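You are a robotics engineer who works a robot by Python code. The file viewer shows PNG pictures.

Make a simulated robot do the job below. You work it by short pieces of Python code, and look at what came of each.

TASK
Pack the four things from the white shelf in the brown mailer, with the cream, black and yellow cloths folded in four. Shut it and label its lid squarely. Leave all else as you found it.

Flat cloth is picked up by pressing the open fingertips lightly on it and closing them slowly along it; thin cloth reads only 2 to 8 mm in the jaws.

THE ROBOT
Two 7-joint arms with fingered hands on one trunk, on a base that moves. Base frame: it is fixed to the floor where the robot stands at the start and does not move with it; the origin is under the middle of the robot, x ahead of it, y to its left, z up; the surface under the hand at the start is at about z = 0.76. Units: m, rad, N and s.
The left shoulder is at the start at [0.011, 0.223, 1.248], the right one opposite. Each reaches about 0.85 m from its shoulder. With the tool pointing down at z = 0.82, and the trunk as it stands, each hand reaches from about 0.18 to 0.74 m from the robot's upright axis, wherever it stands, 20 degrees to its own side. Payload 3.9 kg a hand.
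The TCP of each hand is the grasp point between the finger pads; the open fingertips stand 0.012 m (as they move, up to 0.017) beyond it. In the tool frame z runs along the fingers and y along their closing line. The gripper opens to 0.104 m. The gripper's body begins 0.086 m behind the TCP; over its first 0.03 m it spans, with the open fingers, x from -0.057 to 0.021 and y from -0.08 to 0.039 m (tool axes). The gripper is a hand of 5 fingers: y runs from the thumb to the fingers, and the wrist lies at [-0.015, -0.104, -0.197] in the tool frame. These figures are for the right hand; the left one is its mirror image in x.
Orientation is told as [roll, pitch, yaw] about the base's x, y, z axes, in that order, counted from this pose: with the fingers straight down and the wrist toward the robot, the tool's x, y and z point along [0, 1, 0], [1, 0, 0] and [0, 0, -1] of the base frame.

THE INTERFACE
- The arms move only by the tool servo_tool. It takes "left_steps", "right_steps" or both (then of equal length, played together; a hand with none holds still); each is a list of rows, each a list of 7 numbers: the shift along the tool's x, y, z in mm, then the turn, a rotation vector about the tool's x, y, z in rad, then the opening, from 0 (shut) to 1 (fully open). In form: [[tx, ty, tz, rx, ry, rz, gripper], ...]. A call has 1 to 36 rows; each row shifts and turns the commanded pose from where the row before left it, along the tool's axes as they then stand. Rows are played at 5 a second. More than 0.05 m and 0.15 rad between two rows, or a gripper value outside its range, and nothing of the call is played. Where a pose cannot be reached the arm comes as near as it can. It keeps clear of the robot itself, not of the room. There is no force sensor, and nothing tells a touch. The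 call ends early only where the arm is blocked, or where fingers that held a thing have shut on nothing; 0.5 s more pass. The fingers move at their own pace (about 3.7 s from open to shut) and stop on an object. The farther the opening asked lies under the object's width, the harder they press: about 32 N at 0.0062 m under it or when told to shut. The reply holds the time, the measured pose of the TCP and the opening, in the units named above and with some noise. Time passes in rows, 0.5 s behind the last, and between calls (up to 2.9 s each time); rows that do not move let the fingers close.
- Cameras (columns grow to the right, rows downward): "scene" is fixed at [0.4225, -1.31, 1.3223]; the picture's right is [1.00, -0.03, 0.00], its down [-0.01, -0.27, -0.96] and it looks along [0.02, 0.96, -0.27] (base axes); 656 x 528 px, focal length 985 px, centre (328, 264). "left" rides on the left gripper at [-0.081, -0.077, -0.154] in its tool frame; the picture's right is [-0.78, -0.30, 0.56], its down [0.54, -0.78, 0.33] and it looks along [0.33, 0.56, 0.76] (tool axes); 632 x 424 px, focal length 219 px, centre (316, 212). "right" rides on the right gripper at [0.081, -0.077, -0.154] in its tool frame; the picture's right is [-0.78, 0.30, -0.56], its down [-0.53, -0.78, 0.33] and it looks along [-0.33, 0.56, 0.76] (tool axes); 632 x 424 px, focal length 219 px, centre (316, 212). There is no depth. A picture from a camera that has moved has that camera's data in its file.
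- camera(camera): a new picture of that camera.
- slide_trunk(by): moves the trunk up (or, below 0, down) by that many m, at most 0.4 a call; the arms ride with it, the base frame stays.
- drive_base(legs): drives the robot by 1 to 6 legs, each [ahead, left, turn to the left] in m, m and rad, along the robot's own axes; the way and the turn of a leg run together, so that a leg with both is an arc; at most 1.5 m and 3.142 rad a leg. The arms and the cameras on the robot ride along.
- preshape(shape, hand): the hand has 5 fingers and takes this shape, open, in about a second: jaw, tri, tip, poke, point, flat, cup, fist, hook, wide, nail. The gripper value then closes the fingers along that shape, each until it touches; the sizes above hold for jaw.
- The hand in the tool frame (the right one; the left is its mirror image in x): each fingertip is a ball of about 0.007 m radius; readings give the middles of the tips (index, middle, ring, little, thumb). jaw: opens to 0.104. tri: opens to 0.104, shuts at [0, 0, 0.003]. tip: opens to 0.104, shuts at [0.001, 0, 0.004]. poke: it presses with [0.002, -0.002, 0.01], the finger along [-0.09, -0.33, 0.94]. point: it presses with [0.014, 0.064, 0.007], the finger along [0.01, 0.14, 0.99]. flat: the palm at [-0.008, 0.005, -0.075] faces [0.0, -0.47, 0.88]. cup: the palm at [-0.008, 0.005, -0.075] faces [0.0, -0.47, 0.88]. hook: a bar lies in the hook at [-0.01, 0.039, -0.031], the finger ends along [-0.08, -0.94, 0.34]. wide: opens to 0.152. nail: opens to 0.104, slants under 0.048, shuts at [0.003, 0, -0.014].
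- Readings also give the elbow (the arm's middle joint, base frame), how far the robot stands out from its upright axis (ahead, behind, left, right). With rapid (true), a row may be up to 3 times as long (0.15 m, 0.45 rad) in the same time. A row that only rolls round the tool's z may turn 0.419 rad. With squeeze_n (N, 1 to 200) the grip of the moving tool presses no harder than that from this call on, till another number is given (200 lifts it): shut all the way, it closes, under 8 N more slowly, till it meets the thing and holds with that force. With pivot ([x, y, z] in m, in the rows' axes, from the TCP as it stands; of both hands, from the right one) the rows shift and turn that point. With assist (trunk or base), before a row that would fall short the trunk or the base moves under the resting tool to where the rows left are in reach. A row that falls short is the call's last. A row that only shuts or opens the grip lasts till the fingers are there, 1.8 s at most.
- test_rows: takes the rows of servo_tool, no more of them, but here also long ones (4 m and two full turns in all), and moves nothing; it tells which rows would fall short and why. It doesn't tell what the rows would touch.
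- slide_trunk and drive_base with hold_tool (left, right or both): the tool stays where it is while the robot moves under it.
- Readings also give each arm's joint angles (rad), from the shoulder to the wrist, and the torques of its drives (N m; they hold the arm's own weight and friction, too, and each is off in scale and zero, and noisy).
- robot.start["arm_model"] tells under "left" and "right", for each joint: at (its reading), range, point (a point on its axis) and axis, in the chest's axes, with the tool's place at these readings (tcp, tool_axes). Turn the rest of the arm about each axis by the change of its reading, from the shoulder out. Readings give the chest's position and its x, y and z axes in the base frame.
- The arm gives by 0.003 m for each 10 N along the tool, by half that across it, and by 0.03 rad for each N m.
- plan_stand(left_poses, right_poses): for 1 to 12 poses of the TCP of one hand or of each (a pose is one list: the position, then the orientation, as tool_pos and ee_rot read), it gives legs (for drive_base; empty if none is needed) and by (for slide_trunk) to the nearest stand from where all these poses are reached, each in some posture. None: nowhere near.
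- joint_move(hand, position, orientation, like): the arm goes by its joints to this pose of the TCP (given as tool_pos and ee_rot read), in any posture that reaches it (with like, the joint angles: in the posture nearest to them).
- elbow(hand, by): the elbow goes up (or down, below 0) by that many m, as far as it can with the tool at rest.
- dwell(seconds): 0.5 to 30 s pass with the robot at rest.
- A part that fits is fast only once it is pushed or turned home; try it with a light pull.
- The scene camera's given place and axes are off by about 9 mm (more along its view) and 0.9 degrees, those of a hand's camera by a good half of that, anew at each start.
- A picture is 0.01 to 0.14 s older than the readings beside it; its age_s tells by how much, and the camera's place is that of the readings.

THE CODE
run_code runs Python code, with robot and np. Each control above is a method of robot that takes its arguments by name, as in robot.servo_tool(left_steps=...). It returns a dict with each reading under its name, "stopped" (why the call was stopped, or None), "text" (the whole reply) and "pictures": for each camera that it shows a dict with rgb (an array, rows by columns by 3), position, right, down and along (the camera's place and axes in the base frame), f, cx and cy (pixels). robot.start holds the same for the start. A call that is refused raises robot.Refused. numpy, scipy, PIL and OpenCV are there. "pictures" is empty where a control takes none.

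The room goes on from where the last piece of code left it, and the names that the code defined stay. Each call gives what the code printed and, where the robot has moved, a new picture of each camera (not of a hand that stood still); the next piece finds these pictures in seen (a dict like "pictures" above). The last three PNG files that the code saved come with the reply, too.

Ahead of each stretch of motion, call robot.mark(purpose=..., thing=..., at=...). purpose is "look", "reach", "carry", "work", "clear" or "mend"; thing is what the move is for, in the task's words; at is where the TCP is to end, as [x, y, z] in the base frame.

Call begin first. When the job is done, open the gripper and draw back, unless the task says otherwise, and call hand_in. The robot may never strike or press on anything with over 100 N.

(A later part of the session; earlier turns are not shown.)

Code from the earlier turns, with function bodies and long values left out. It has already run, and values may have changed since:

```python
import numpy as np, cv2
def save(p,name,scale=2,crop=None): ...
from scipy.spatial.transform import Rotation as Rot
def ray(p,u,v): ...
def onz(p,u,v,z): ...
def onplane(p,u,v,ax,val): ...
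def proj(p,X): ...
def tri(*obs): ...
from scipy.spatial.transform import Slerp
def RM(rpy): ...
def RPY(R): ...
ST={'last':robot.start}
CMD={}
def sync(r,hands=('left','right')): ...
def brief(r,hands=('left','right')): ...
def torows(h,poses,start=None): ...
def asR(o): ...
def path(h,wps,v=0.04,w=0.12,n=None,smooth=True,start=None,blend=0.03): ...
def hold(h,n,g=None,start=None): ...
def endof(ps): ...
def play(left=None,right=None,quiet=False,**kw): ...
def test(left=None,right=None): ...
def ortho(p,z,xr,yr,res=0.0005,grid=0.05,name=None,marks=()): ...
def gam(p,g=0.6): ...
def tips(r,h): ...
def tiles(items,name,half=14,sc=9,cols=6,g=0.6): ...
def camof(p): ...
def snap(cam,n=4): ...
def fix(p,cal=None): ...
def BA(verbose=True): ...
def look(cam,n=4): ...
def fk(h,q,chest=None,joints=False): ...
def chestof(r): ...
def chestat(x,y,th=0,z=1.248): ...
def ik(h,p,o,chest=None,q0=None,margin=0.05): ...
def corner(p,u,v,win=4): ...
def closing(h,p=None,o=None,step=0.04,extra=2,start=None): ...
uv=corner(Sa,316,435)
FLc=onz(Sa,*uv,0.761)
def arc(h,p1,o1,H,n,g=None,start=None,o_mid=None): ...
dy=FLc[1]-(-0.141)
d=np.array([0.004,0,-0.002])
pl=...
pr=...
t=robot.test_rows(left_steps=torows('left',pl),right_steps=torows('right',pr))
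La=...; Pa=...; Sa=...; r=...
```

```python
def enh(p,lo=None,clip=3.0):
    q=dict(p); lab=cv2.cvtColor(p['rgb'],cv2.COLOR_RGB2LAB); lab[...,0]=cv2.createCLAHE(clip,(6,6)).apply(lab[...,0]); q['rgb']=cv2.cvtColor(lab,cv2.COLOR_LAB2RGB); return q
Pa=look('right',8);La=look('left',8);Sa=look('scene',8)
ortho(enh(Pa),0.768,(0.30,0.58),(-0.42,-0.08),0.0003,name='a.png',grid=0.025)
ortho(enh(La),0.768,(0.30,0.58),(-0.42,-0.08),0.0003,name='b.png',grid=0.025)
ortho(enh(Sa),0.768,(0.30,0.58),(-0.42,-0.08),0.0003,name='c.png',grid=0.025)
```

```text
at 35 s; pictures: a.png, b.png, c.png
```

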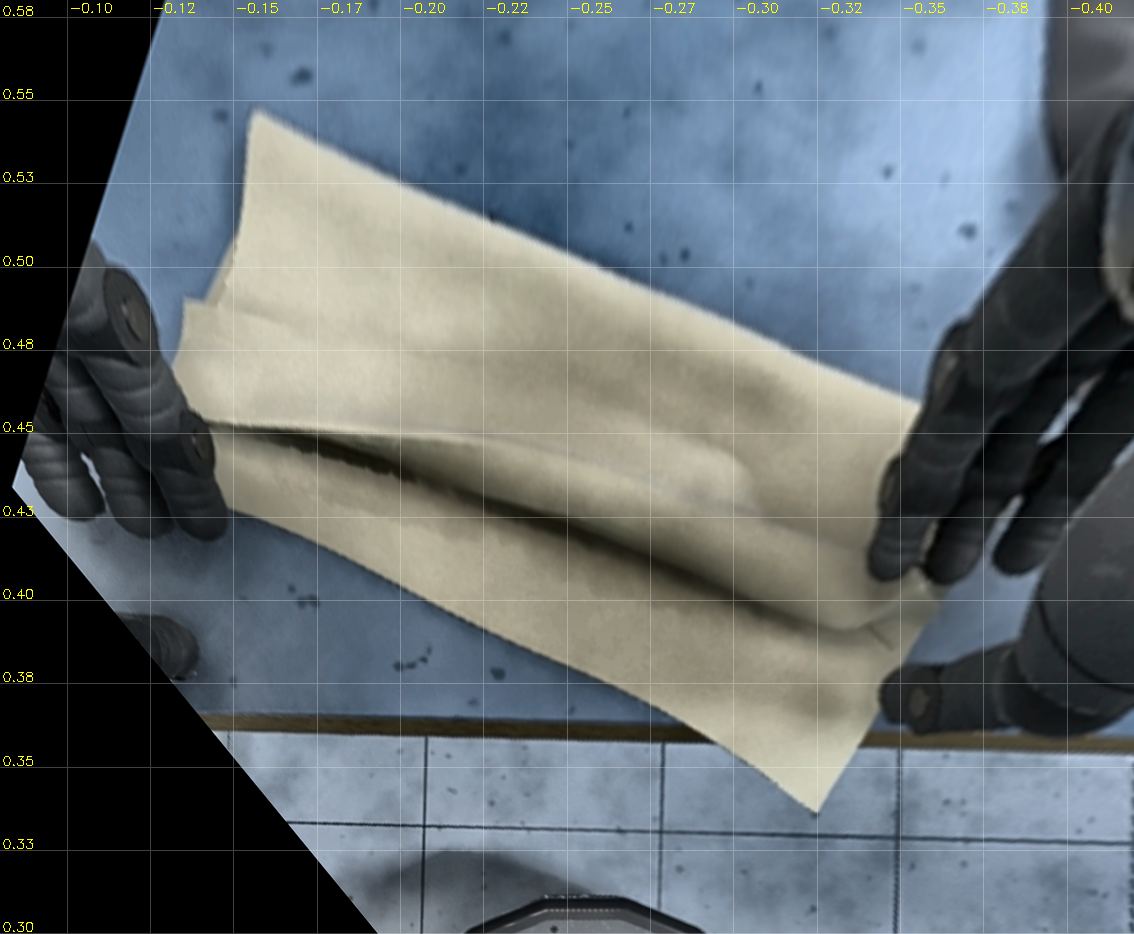

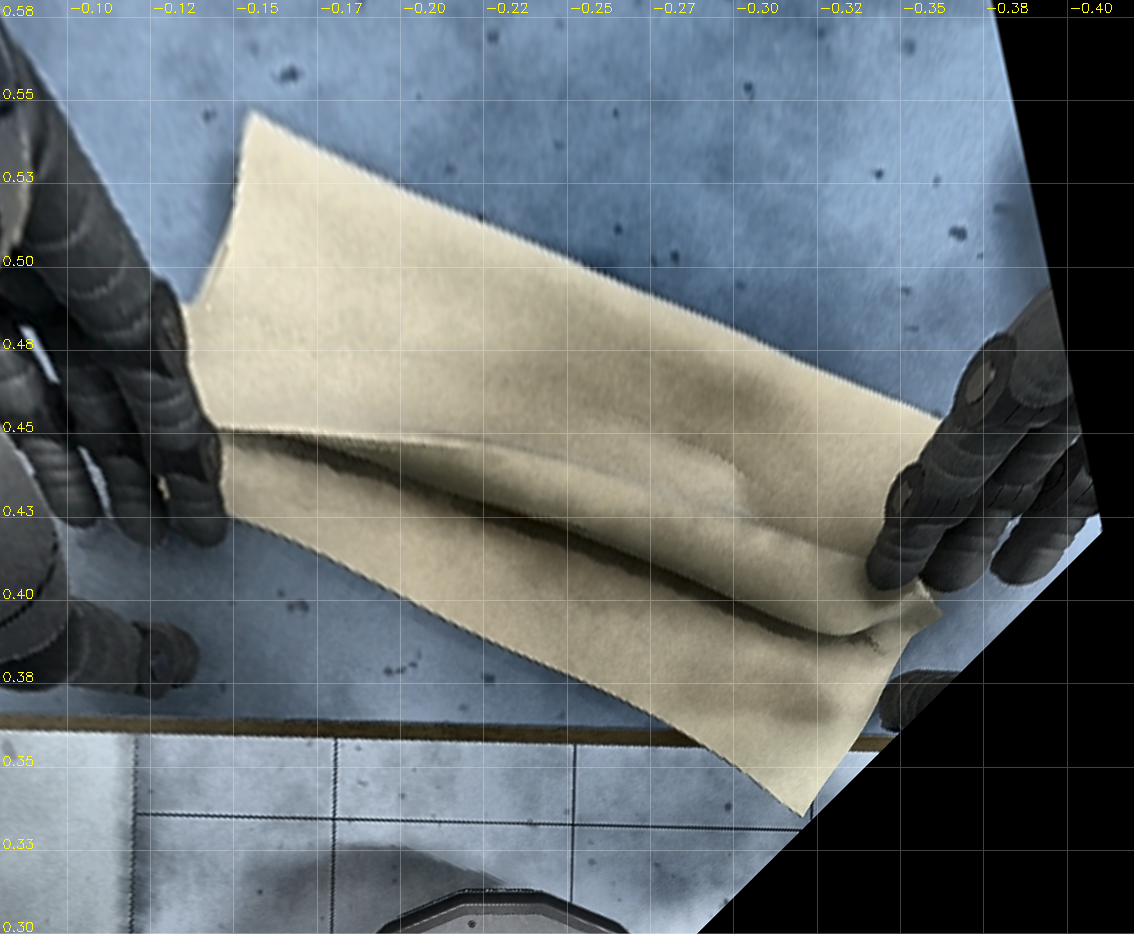

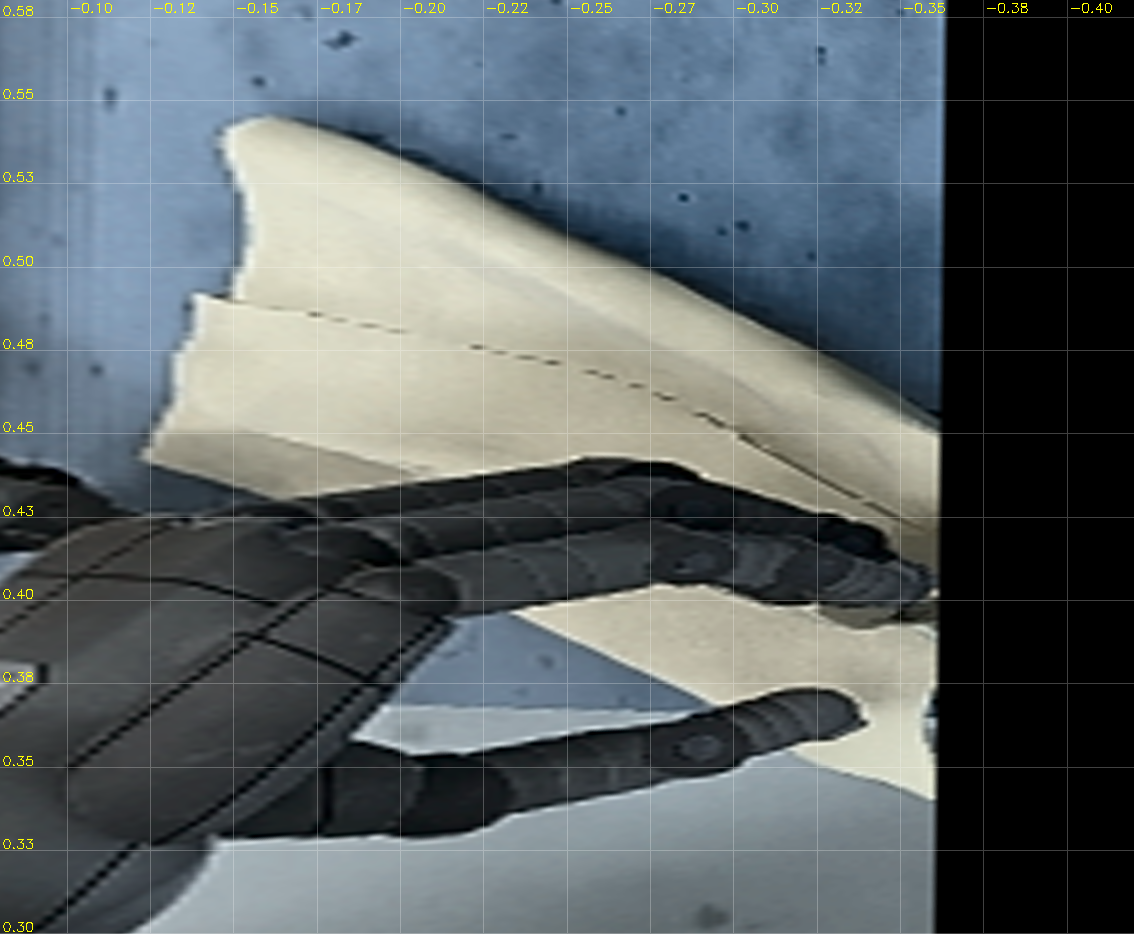

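```python
def frame(O,th):
    O=np.array(O,float); n=np.array([np.cos(th),np.sin(th)]); a=np.array([np.sin(th),-np.cos(th)])
    return lambda s,d,z: np.r_[O+s*a-d*n,z]
F0=frame((0.547,-0.157),-0.42); F1=frame((0.56,-0.128),0.0)
YL,YR=-0.22,0.22
robot.mark(purpose='mend',thing='cream cloth',at=[float(x) for x in F1(0.05,0.036,0.772)])
pl=path('left',[((0.41,-0.145,0.805),None,0.26),(F0(0.053,0.036,0.80),(0,-0.015,-0.42+YL)),(F0(0.053,0.036,0.779),)],v=0.025,n=9,blend=0.012)
pr=path('right',[((0.392,-0.34,0.808),None,0.2),(F0(0.2,0.029,0.80),(0,-0.015,-0.42+YR)),(F0(0.2,0.029,0.779),)],v=0.025,n=9,blend=0.012)
pl+=path('left',[(F0(0.053,0.036,0.772),)],n=2,start=endof(pl)); pr+=path('right',[(F0(0.2,0.029,0.772),)],n=2,start=endof(pr))
n1=len(pl)
for t in np.cumsum([.4,.8,1,1,1,1,1,1,.8,.4])/8.4:
    Ft=frame(np.array([0.547,-0.157])*(1-t)+np.array([0.56,-0.128])*t,-0.42*(1-t))
    pl.append((Ft(0.053,0.036,0.772),RM((0,-0.015,-0.42*(1-t)+YL)),0.26)); pr.append((Ft(0.2,0.029,0.772),RM((0,-0.015,-0.42*(1-t)+YR)),0.2))
def ok(left=None,right=None):
    ps={'left':left,'right':right}; ps={h:list(v) for h,v in ps.items() if v}
    n=max(len(v) for v in ps.values())
    for h in ps: ps[h]+= [ps[h][-1]]*(n-len(ps[h]))
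    if n>36:
        idx=np.unique(np.linspace(0,n-1,36).round().astype(int)); ps={h:[v[i] for i in idx] for h,v in ps.items()}
    t=robot.test_rows(**{h+'_steps':torows(h,ps[h]) for h in ps})['text']
    if not t.startswith('every'): print(t[:1200])
    return t.startswith('every')
def views(sc=(250,380,500,528)):
    global Pa,La,Sa
    Pa=look('right');La=look('left');Sa=look('scene')
    save(Sa,'a.png',4,sc);save(gam(Pa,0.8),'b.png',2);save(gam(La,0.8),'c.png',2)
if ok(pl,pr):
    r=play(pl,pr); print(tips(r,'left'),tips(r,'right')); views()
```

```text
t=39.5 stopped=None base=[0.0486, -0.2574, -0.006]
 left [0.5242, -0.1811, 0.7739] [-0.002, -0.016, -0.222] w=0.0265 err(mm)=[ 0.2 -0.1  1.9] elbow=[0.181, 0.04, 0.951]
 right [0.5308, -0.3274, 0.7727] [-0.002, -0.018, 0.223] w=0.0139 err(mm)=[-0.2  0.6  0.7] elbow=[0.32, -0.617, 1.0991]
[[ 0.5434 -0.192   0.7705]
 [ 0.5463 -0.1748  0.7703]
 [ 0.5503 -0.1598  0.7745]
 [ 0.5556 -0.1437  0.7865]
 [ 0.5036 -0.1768  0.7705]] [[ 0.5413 -0.3202  0.7701]
 [ 0.5445 -0.3354  0.7702]
 [ 0.5458 -0.3522  0.7724]
 [ 0.5498 -0.3654  0.7847]
 [ 0.5212 -0.3297  0.7718]]
at 40 s; pictures: scene, right, left, a.png, b.png, c.png
```

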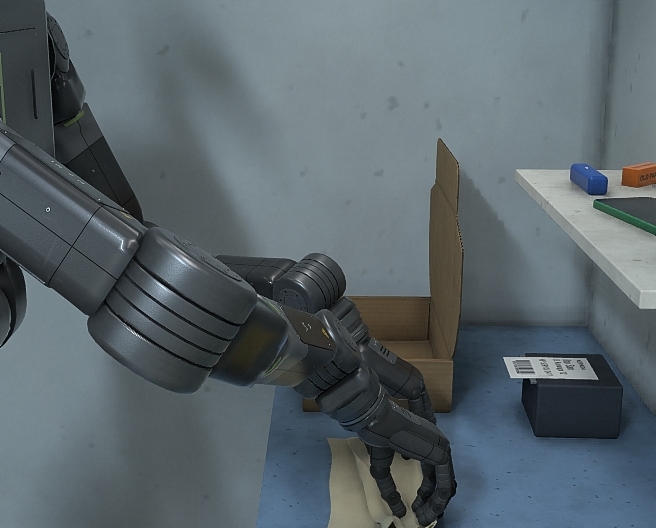

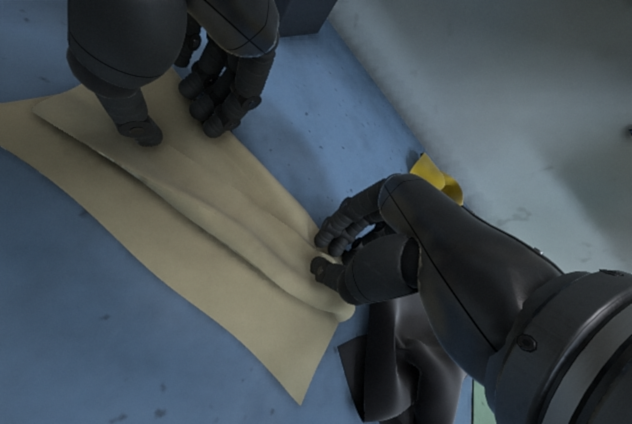

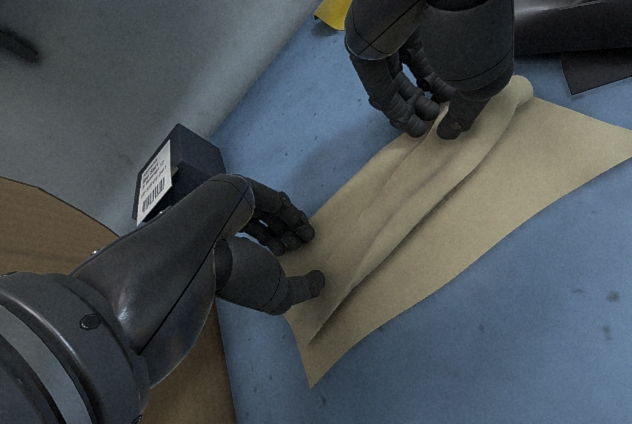

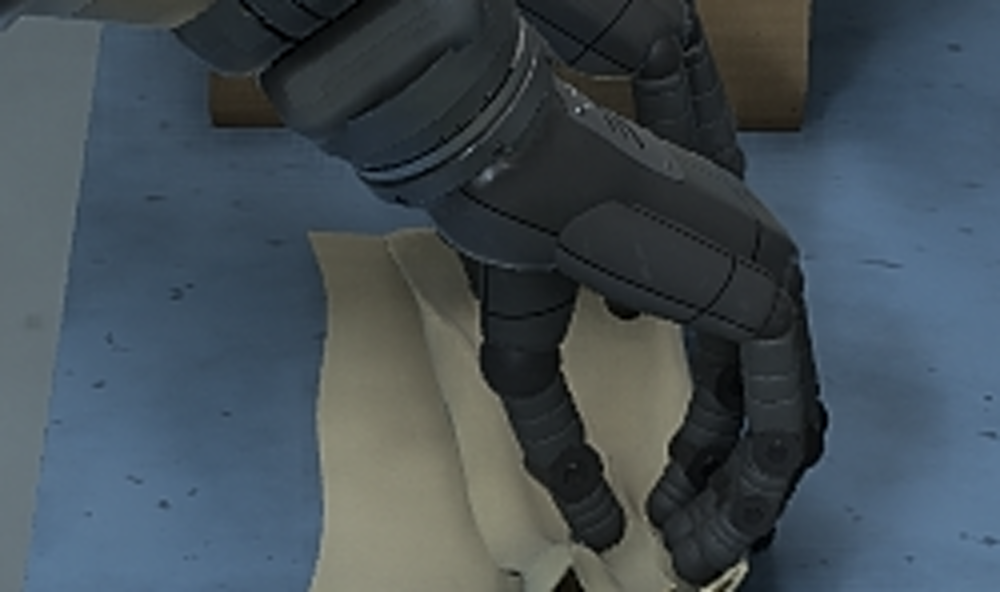

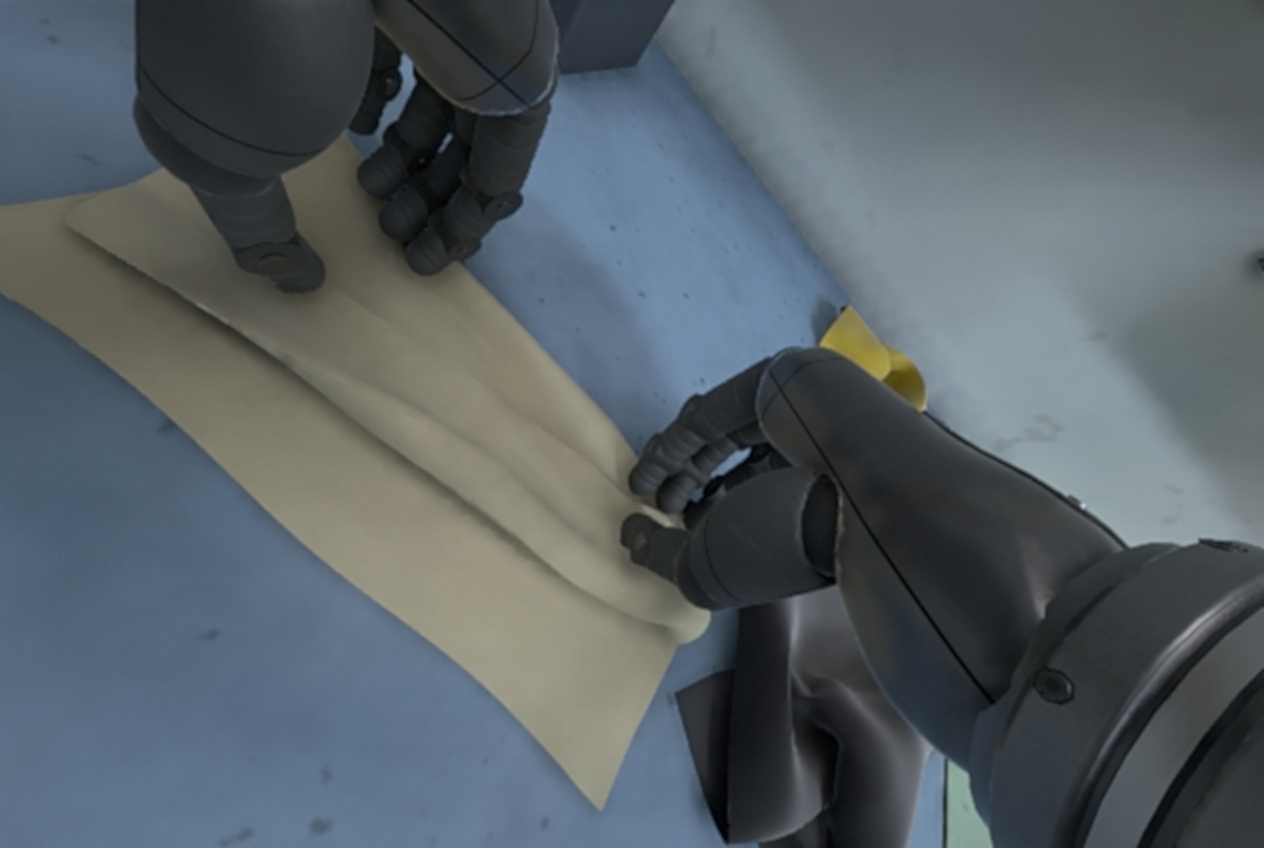

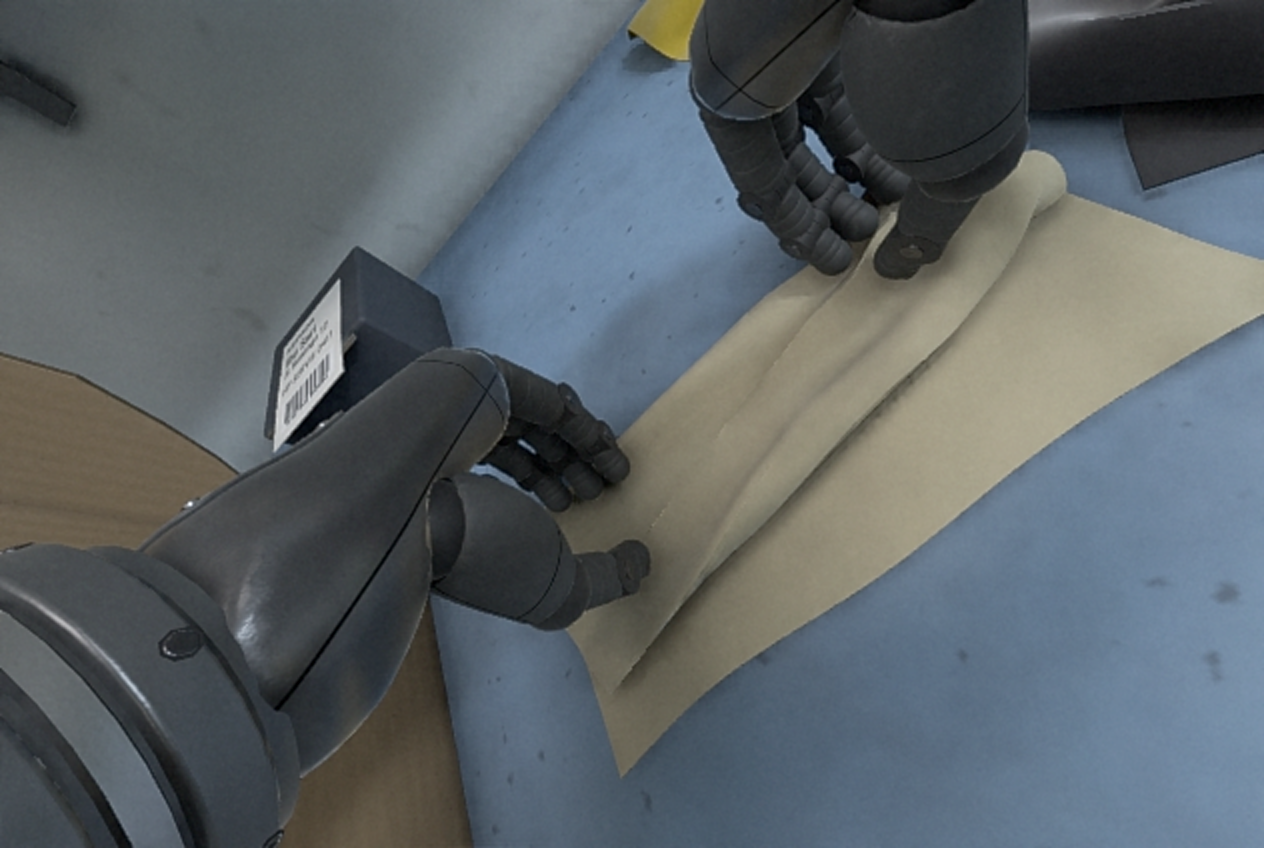

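```python
def spread(h,g1,n,z=None,keep='fingers',start=None):
    c=start or CMD[h]; y=c['R'][:,1].copy(); y[2]=0; y/=np.linalg.norm(y); out=[]
    for i in range(1,n+1):
        g=c['g']+(g1-c['g'])*i/n; p=c['p']+(-1 if keep=='fingers' else 1)*y*(g-c['g'])*0.052
        if z is not None: p[2]=z
        out.append((p,c['R'],g))
    return out
robot.mark(purpose='mend',thing='cream cloth',at=[0.49,-0.174,0.772])
pl=spread('left',0.90,15,0.7715); pr=spread('right',0.88,15,0.771)
if ok(pl,pr):
    r=play(pl,pr); print(tips(r,'left'),tips(r,'right')); views()
```

```text
t=43.3 stopped=None base=[0.0486, -0.2574, -0.006]
 left [0.4923, -0.1749, 0.7728] [-0.003, -0.016, -0.22] w=0.0947 err(mm)=[ 0.8 -1.2  1.3] elbow=[0.155, 0.053, 0.946]
 right [0.4964, -0.3339, 0.7724] [0.0, -0.014, 0.22] w=0.0924 err(mm)=[-0.1  1.8  1.4] elbow=[0.309, -0.634, 1.096]
[[ 0.5436 -0.1918  0.7694]
 [ 0.5472 -0.1761  0.7698]
 [ 0.5507 -0.1598  0.7727]
 [ 0.5535 -0.1452  0.79  ]
 [ 0.4361 -0.1618  0.7702]] [[ 0.547  -0.3163  0.7692]
 [ 0.5497 -0.333   0.7694]
 [ 0.5544 -0.3499  0.7723]
 [ 0.5534 -0.3632  0.7882]
 [ 0.4409 -0.3471  0.77  ]]
at 43 s; pictures: scene, right, left, a.png, b.png, c.png
```

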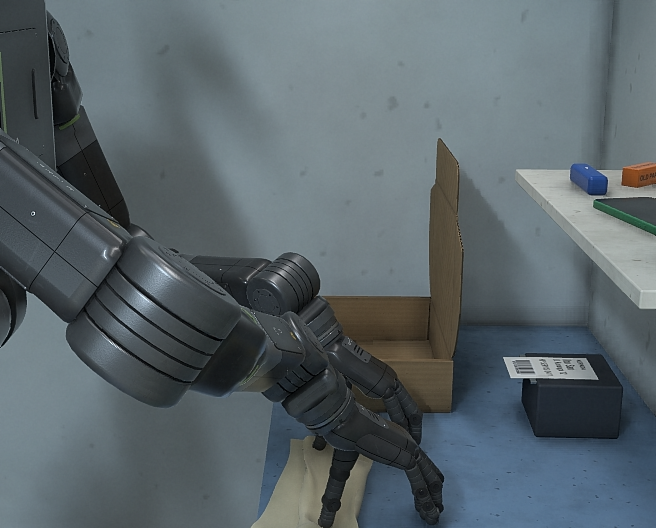

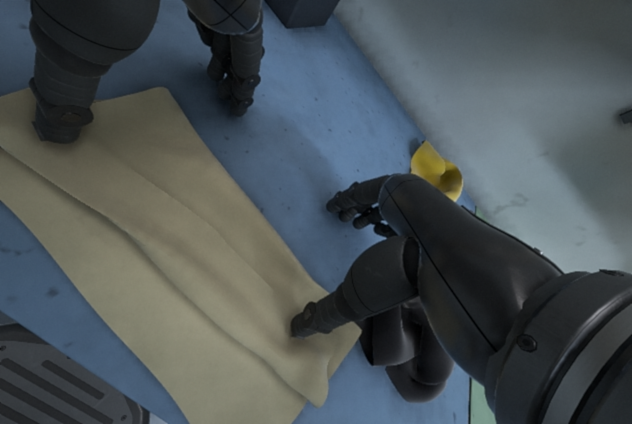

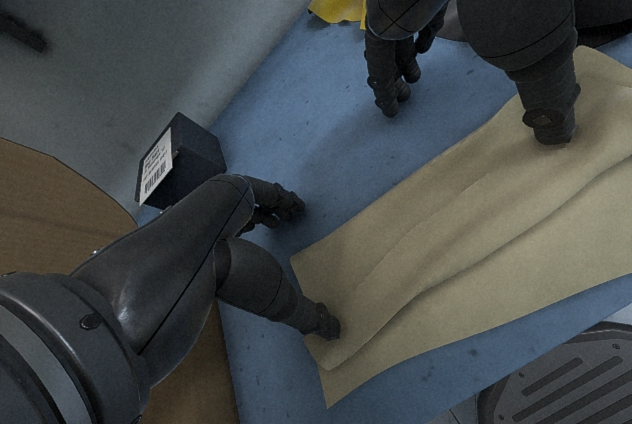

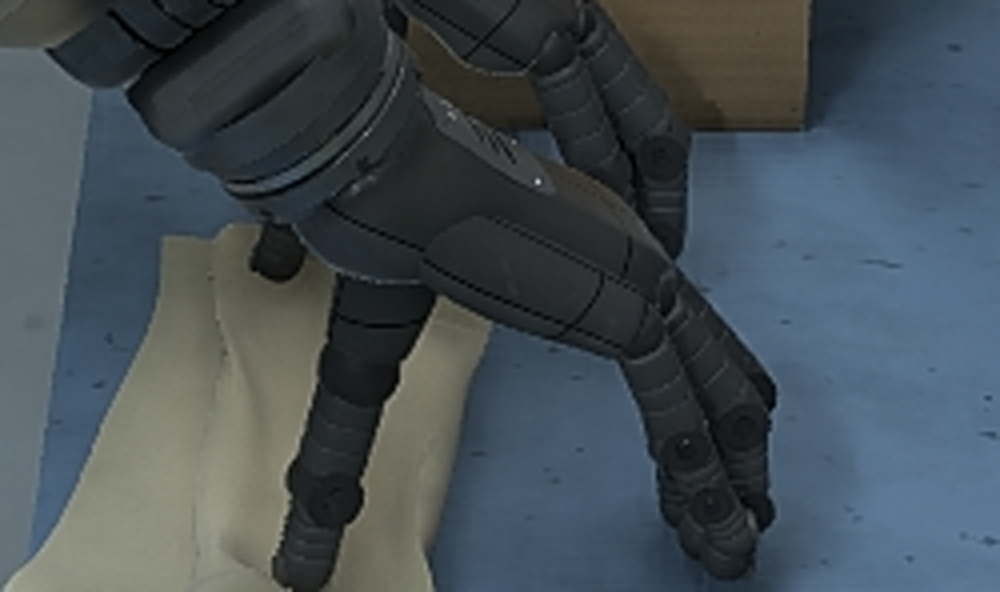

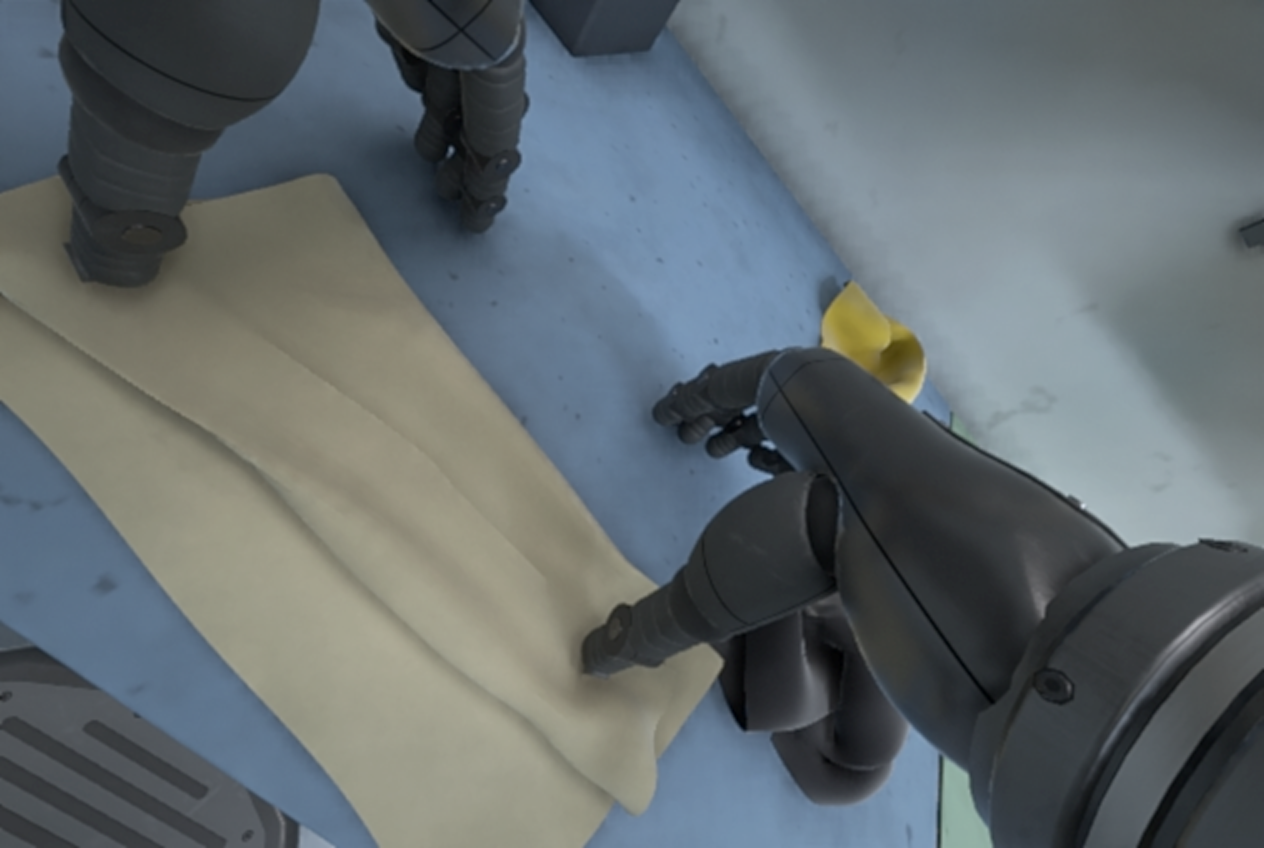

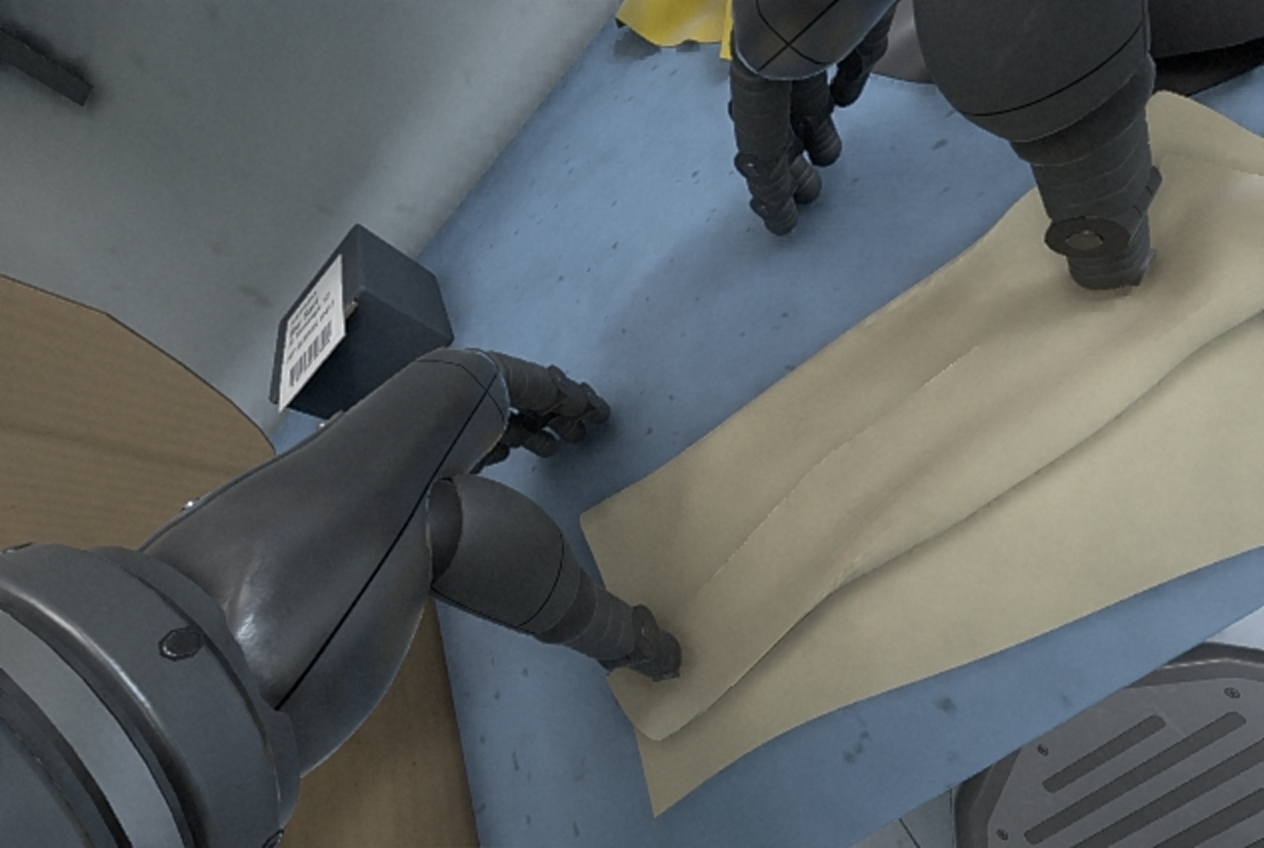

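```python
ortho(enh(Pa),0.765,(0.30,0.58),(-0.44,-0.08),0.0003,name='a.png',grid=0.02)
ortho(enh(La),0.765,(0.30,0.58),(-0.44,-0.08),0.0003,name='b.png',grid=0.02)
ortho(enh(Sa),0.765,(0.30,0.58),(-0.44,-0.08),0.0003,name='c.png',grid=0.02)
```

```text
at 43 s; pictures: a.png, b.png, c.png
```

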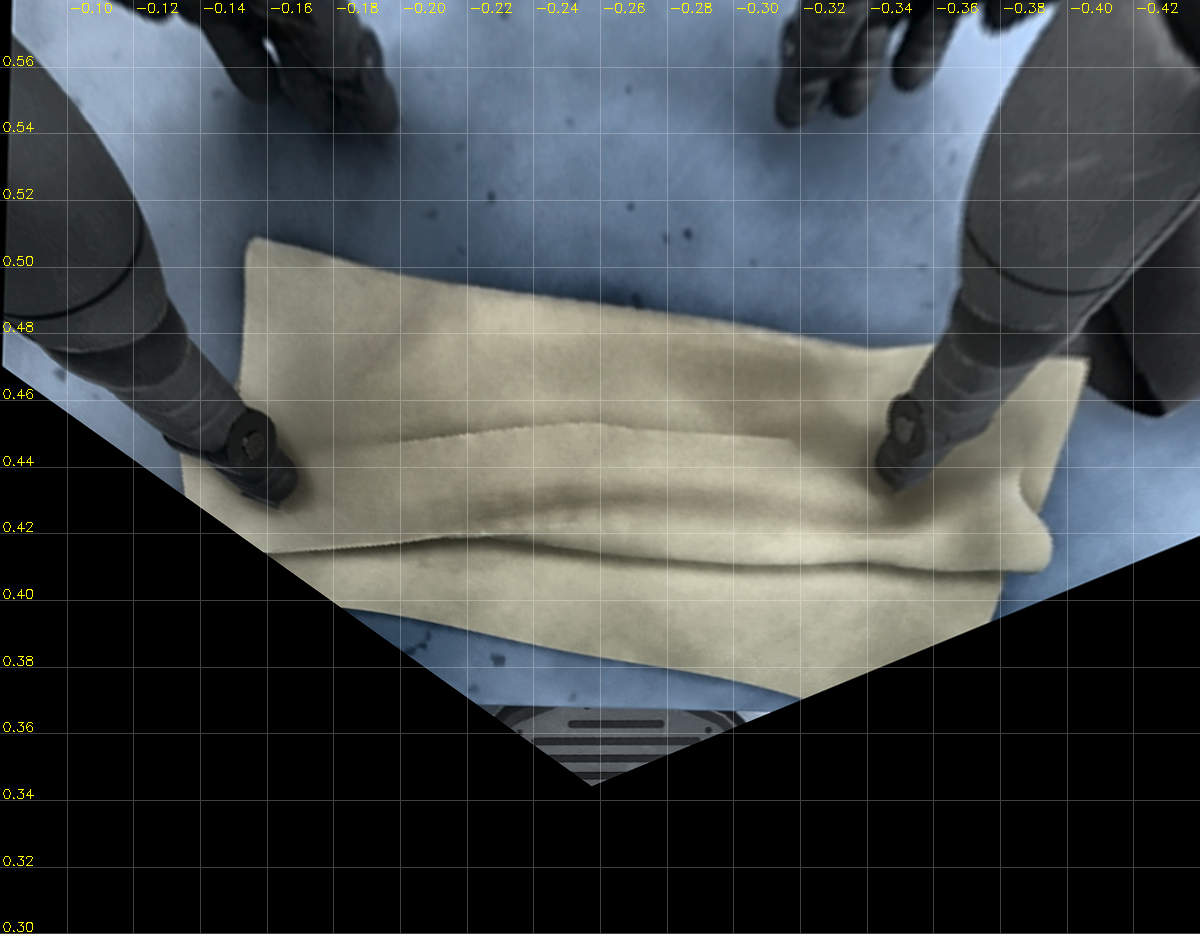

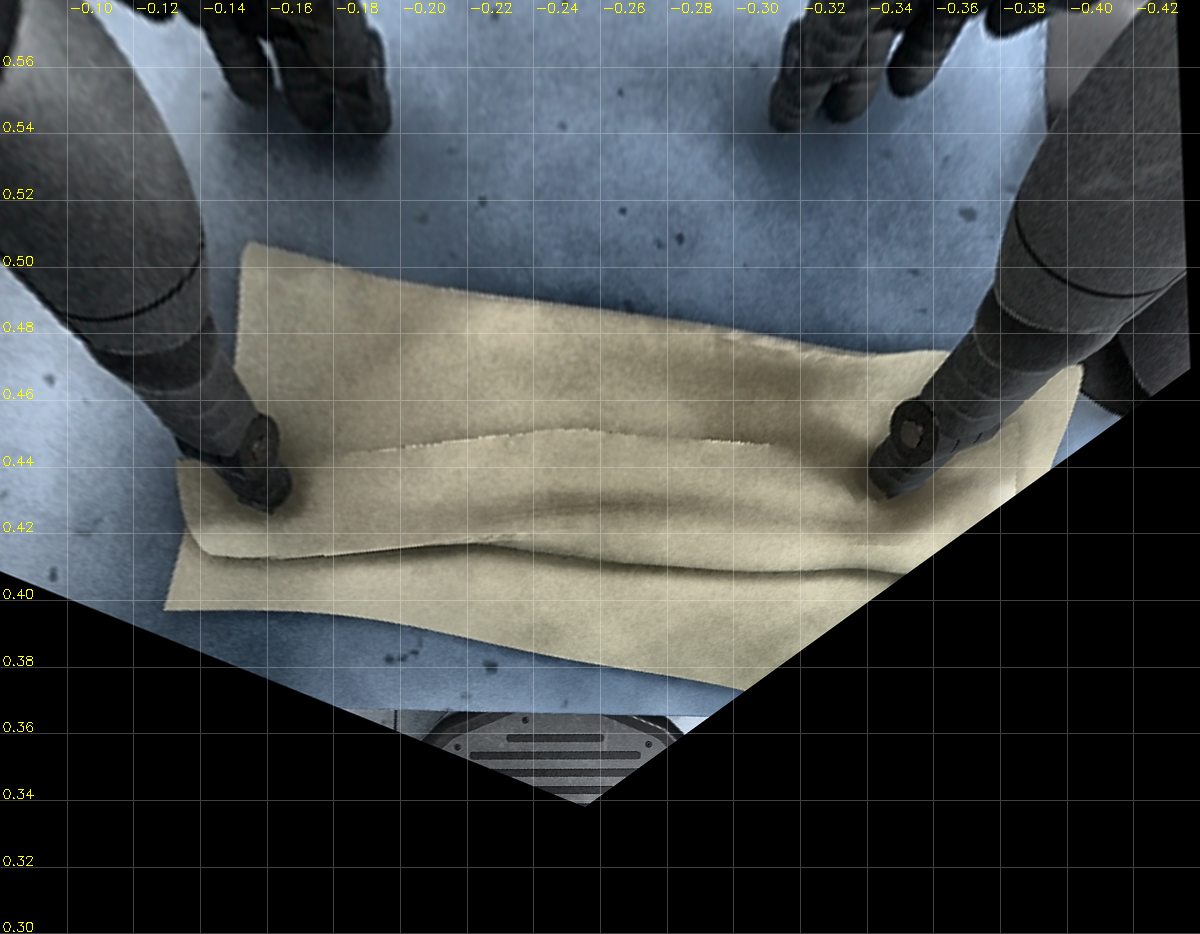

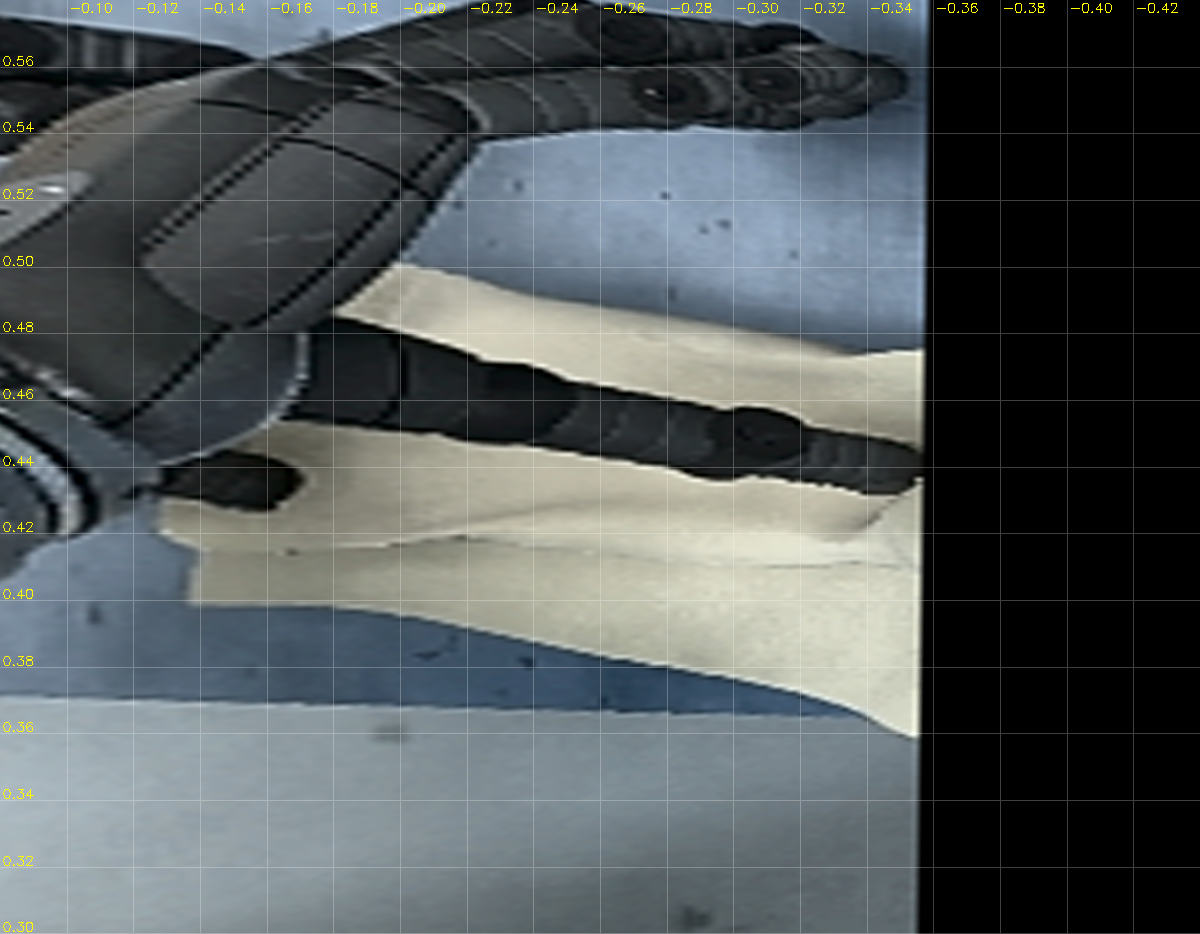

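```python
robot.mark(purpose='mend',thing='cream cloth',at=[0.43,-0.16,0.82])
pl=path('left',[(CMD['left']['p']+[0.03,0.010,0],)],n=6); pr=path('right',[(CMD['right']['p']+[0.055,0.018,0],)],n=6)
pl+=path('left',[(pl[-1][0]+[0,0,0.03],),((0.435,-0.145,0.825),(0,0,-1.45))],start=endof(pl),w=0.13,n=13,blend=0.015)
pr+=path('right',[(pr[-1][0]+[0,0,0.03],),((0.435,-0.345,0.825),(0,0,1.5))],start=endof(pr),w=0.13,n=13,blend=0.015)
for h,p,o in (('left',(0.43,-0.16,0.772),(0,0,-1.45)),('right',(0.43,-0.33,0.772),(0,0,1.5)),('left',(0.42,-0.16,1.02),(0,0,-1.45)),('right',(0.42,-0.33,1.02),(0,0,1.5)),('left',(0.56,-0.16,0.89),(0,0,-1.45)),('right',(0.56,-0.33,0.89),(0,0,1.5))):
    print(h,ik(h,np.array(p),o))
print(max(np.linalg.norm(x[3:6]) for x in torows('left',pl)+torows('right',pr)),ok(pl,pr))
```

```text
left (array([ 0.4206,  0.559 , -0.7935,  1.6193,  1.1689, -1.1016, -0.8948]), 0.0, 0.0, array([0.1896, 0.1256, 0.9924]))
right (array([ 0.8767,  0.6556, -1.4817,  1.5916,  1.4435, -0.7195, -0.7531]), 0.0, 0.0, array([ 0.2713, -0.6661,  1.0737]))
left (array([ 0.6638,  0.4967, -0.4626,  2.048 ,  1.2937, -1.7204, -0.4445]), 0.0, 0.0, array([0.2547, 0.1122, 1.0276]))
right (array([ 1.2071,  0.7891, -1.2198,  2.0187,  1.5902, -1.1454, -0.3612]), 0.0, 0.0, array([ 0.2923, -0.7014,  1.1657]))
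left (array([ 0.7751,  0.358 , -0.6286,  1.2999,  1.2123, -1.4221, -0.9658]), 0.0, 0.0, array([0.2898, 0.0678, 1.0358]))
right (array([ 1.1741,  0.5084, -1.404 ,  1.2622,  1.7593, -0.9955, -0.9388]), 0.0, 0.0, array([ 0.3355, -0.6244,  1.1347]))
0.11875651270221173 True
at 43 s; pictures: scene
```

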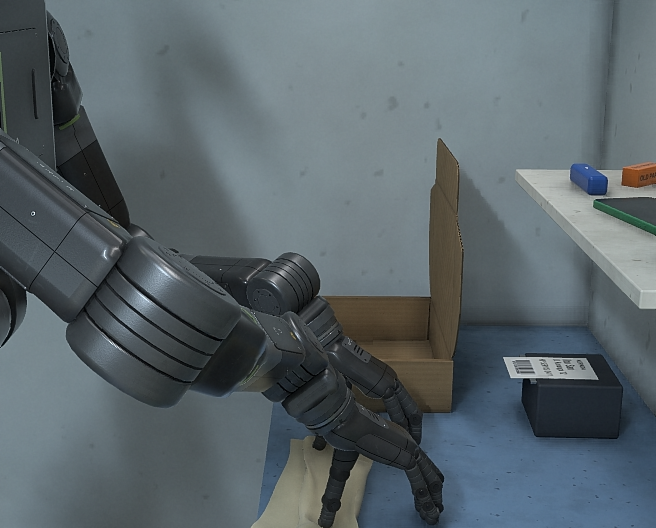

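```python
r=play(pl,pr)
def shape(h,s):
    r=robot.preshape(shape=s,hand=h); ST['last']=r; CMD[h]['g']=1.0
    print(h,s,r['stopped'],r[h+'_gripper_width'],r[h+'_fingertips']); return r
shape('left','tip'); r=shape('right','tip')
Pa=look('right',6);La=look('left',6);Sa=look('scene')
ortho(enh(Pa),0.763,(0.34,0.60),(-0.44,-0.08),0.0003,name='a.png',grid=0.02)
ortho(enh(La),0.763,(0.34,0.60),(-0.44,-0.08),0.0003,name='b.png',grid=0.02)
```

```text
t=49.2 stopped=None base=[0.0486, -0.2574, -0.006]
 left [0.4356, -0.1441, 0.8246] [0.002, -0.002, -1.449] w=0.0932 err(mm)=[ 0.6  0.9 -0.4] elbow=[0.207, 0.16, 1.028]
 right [0.4344, -0.3448, 0.8241] [-0.002, -0.003, 1.499] w=0.0901 err(mm)=[-0.6  0.2 -0.9] elbow=[0.246, -0.679, 1.062]
left tip None 0.1033 [[0.0001, 0.0582, 0.0031], [0.0088, -0.003, -0.0466], [0.0248, -0.0066, -0.05], [0.0362, -0.0087, -0.0563], [0.0003, -0.0589, 0.0021]]
right tip None 0.0924 [[-0.0002, 0.0593, 0.0017], [-0.0088, -0.0033, -0.0454], [-0.0249, -0.006, -0.051], [-0.0369, -0.0085, -0.0568], [0.0003, -0.06, 0.0009]]
at 59 s; pictures: scene, right, left, a.png, b.png
```

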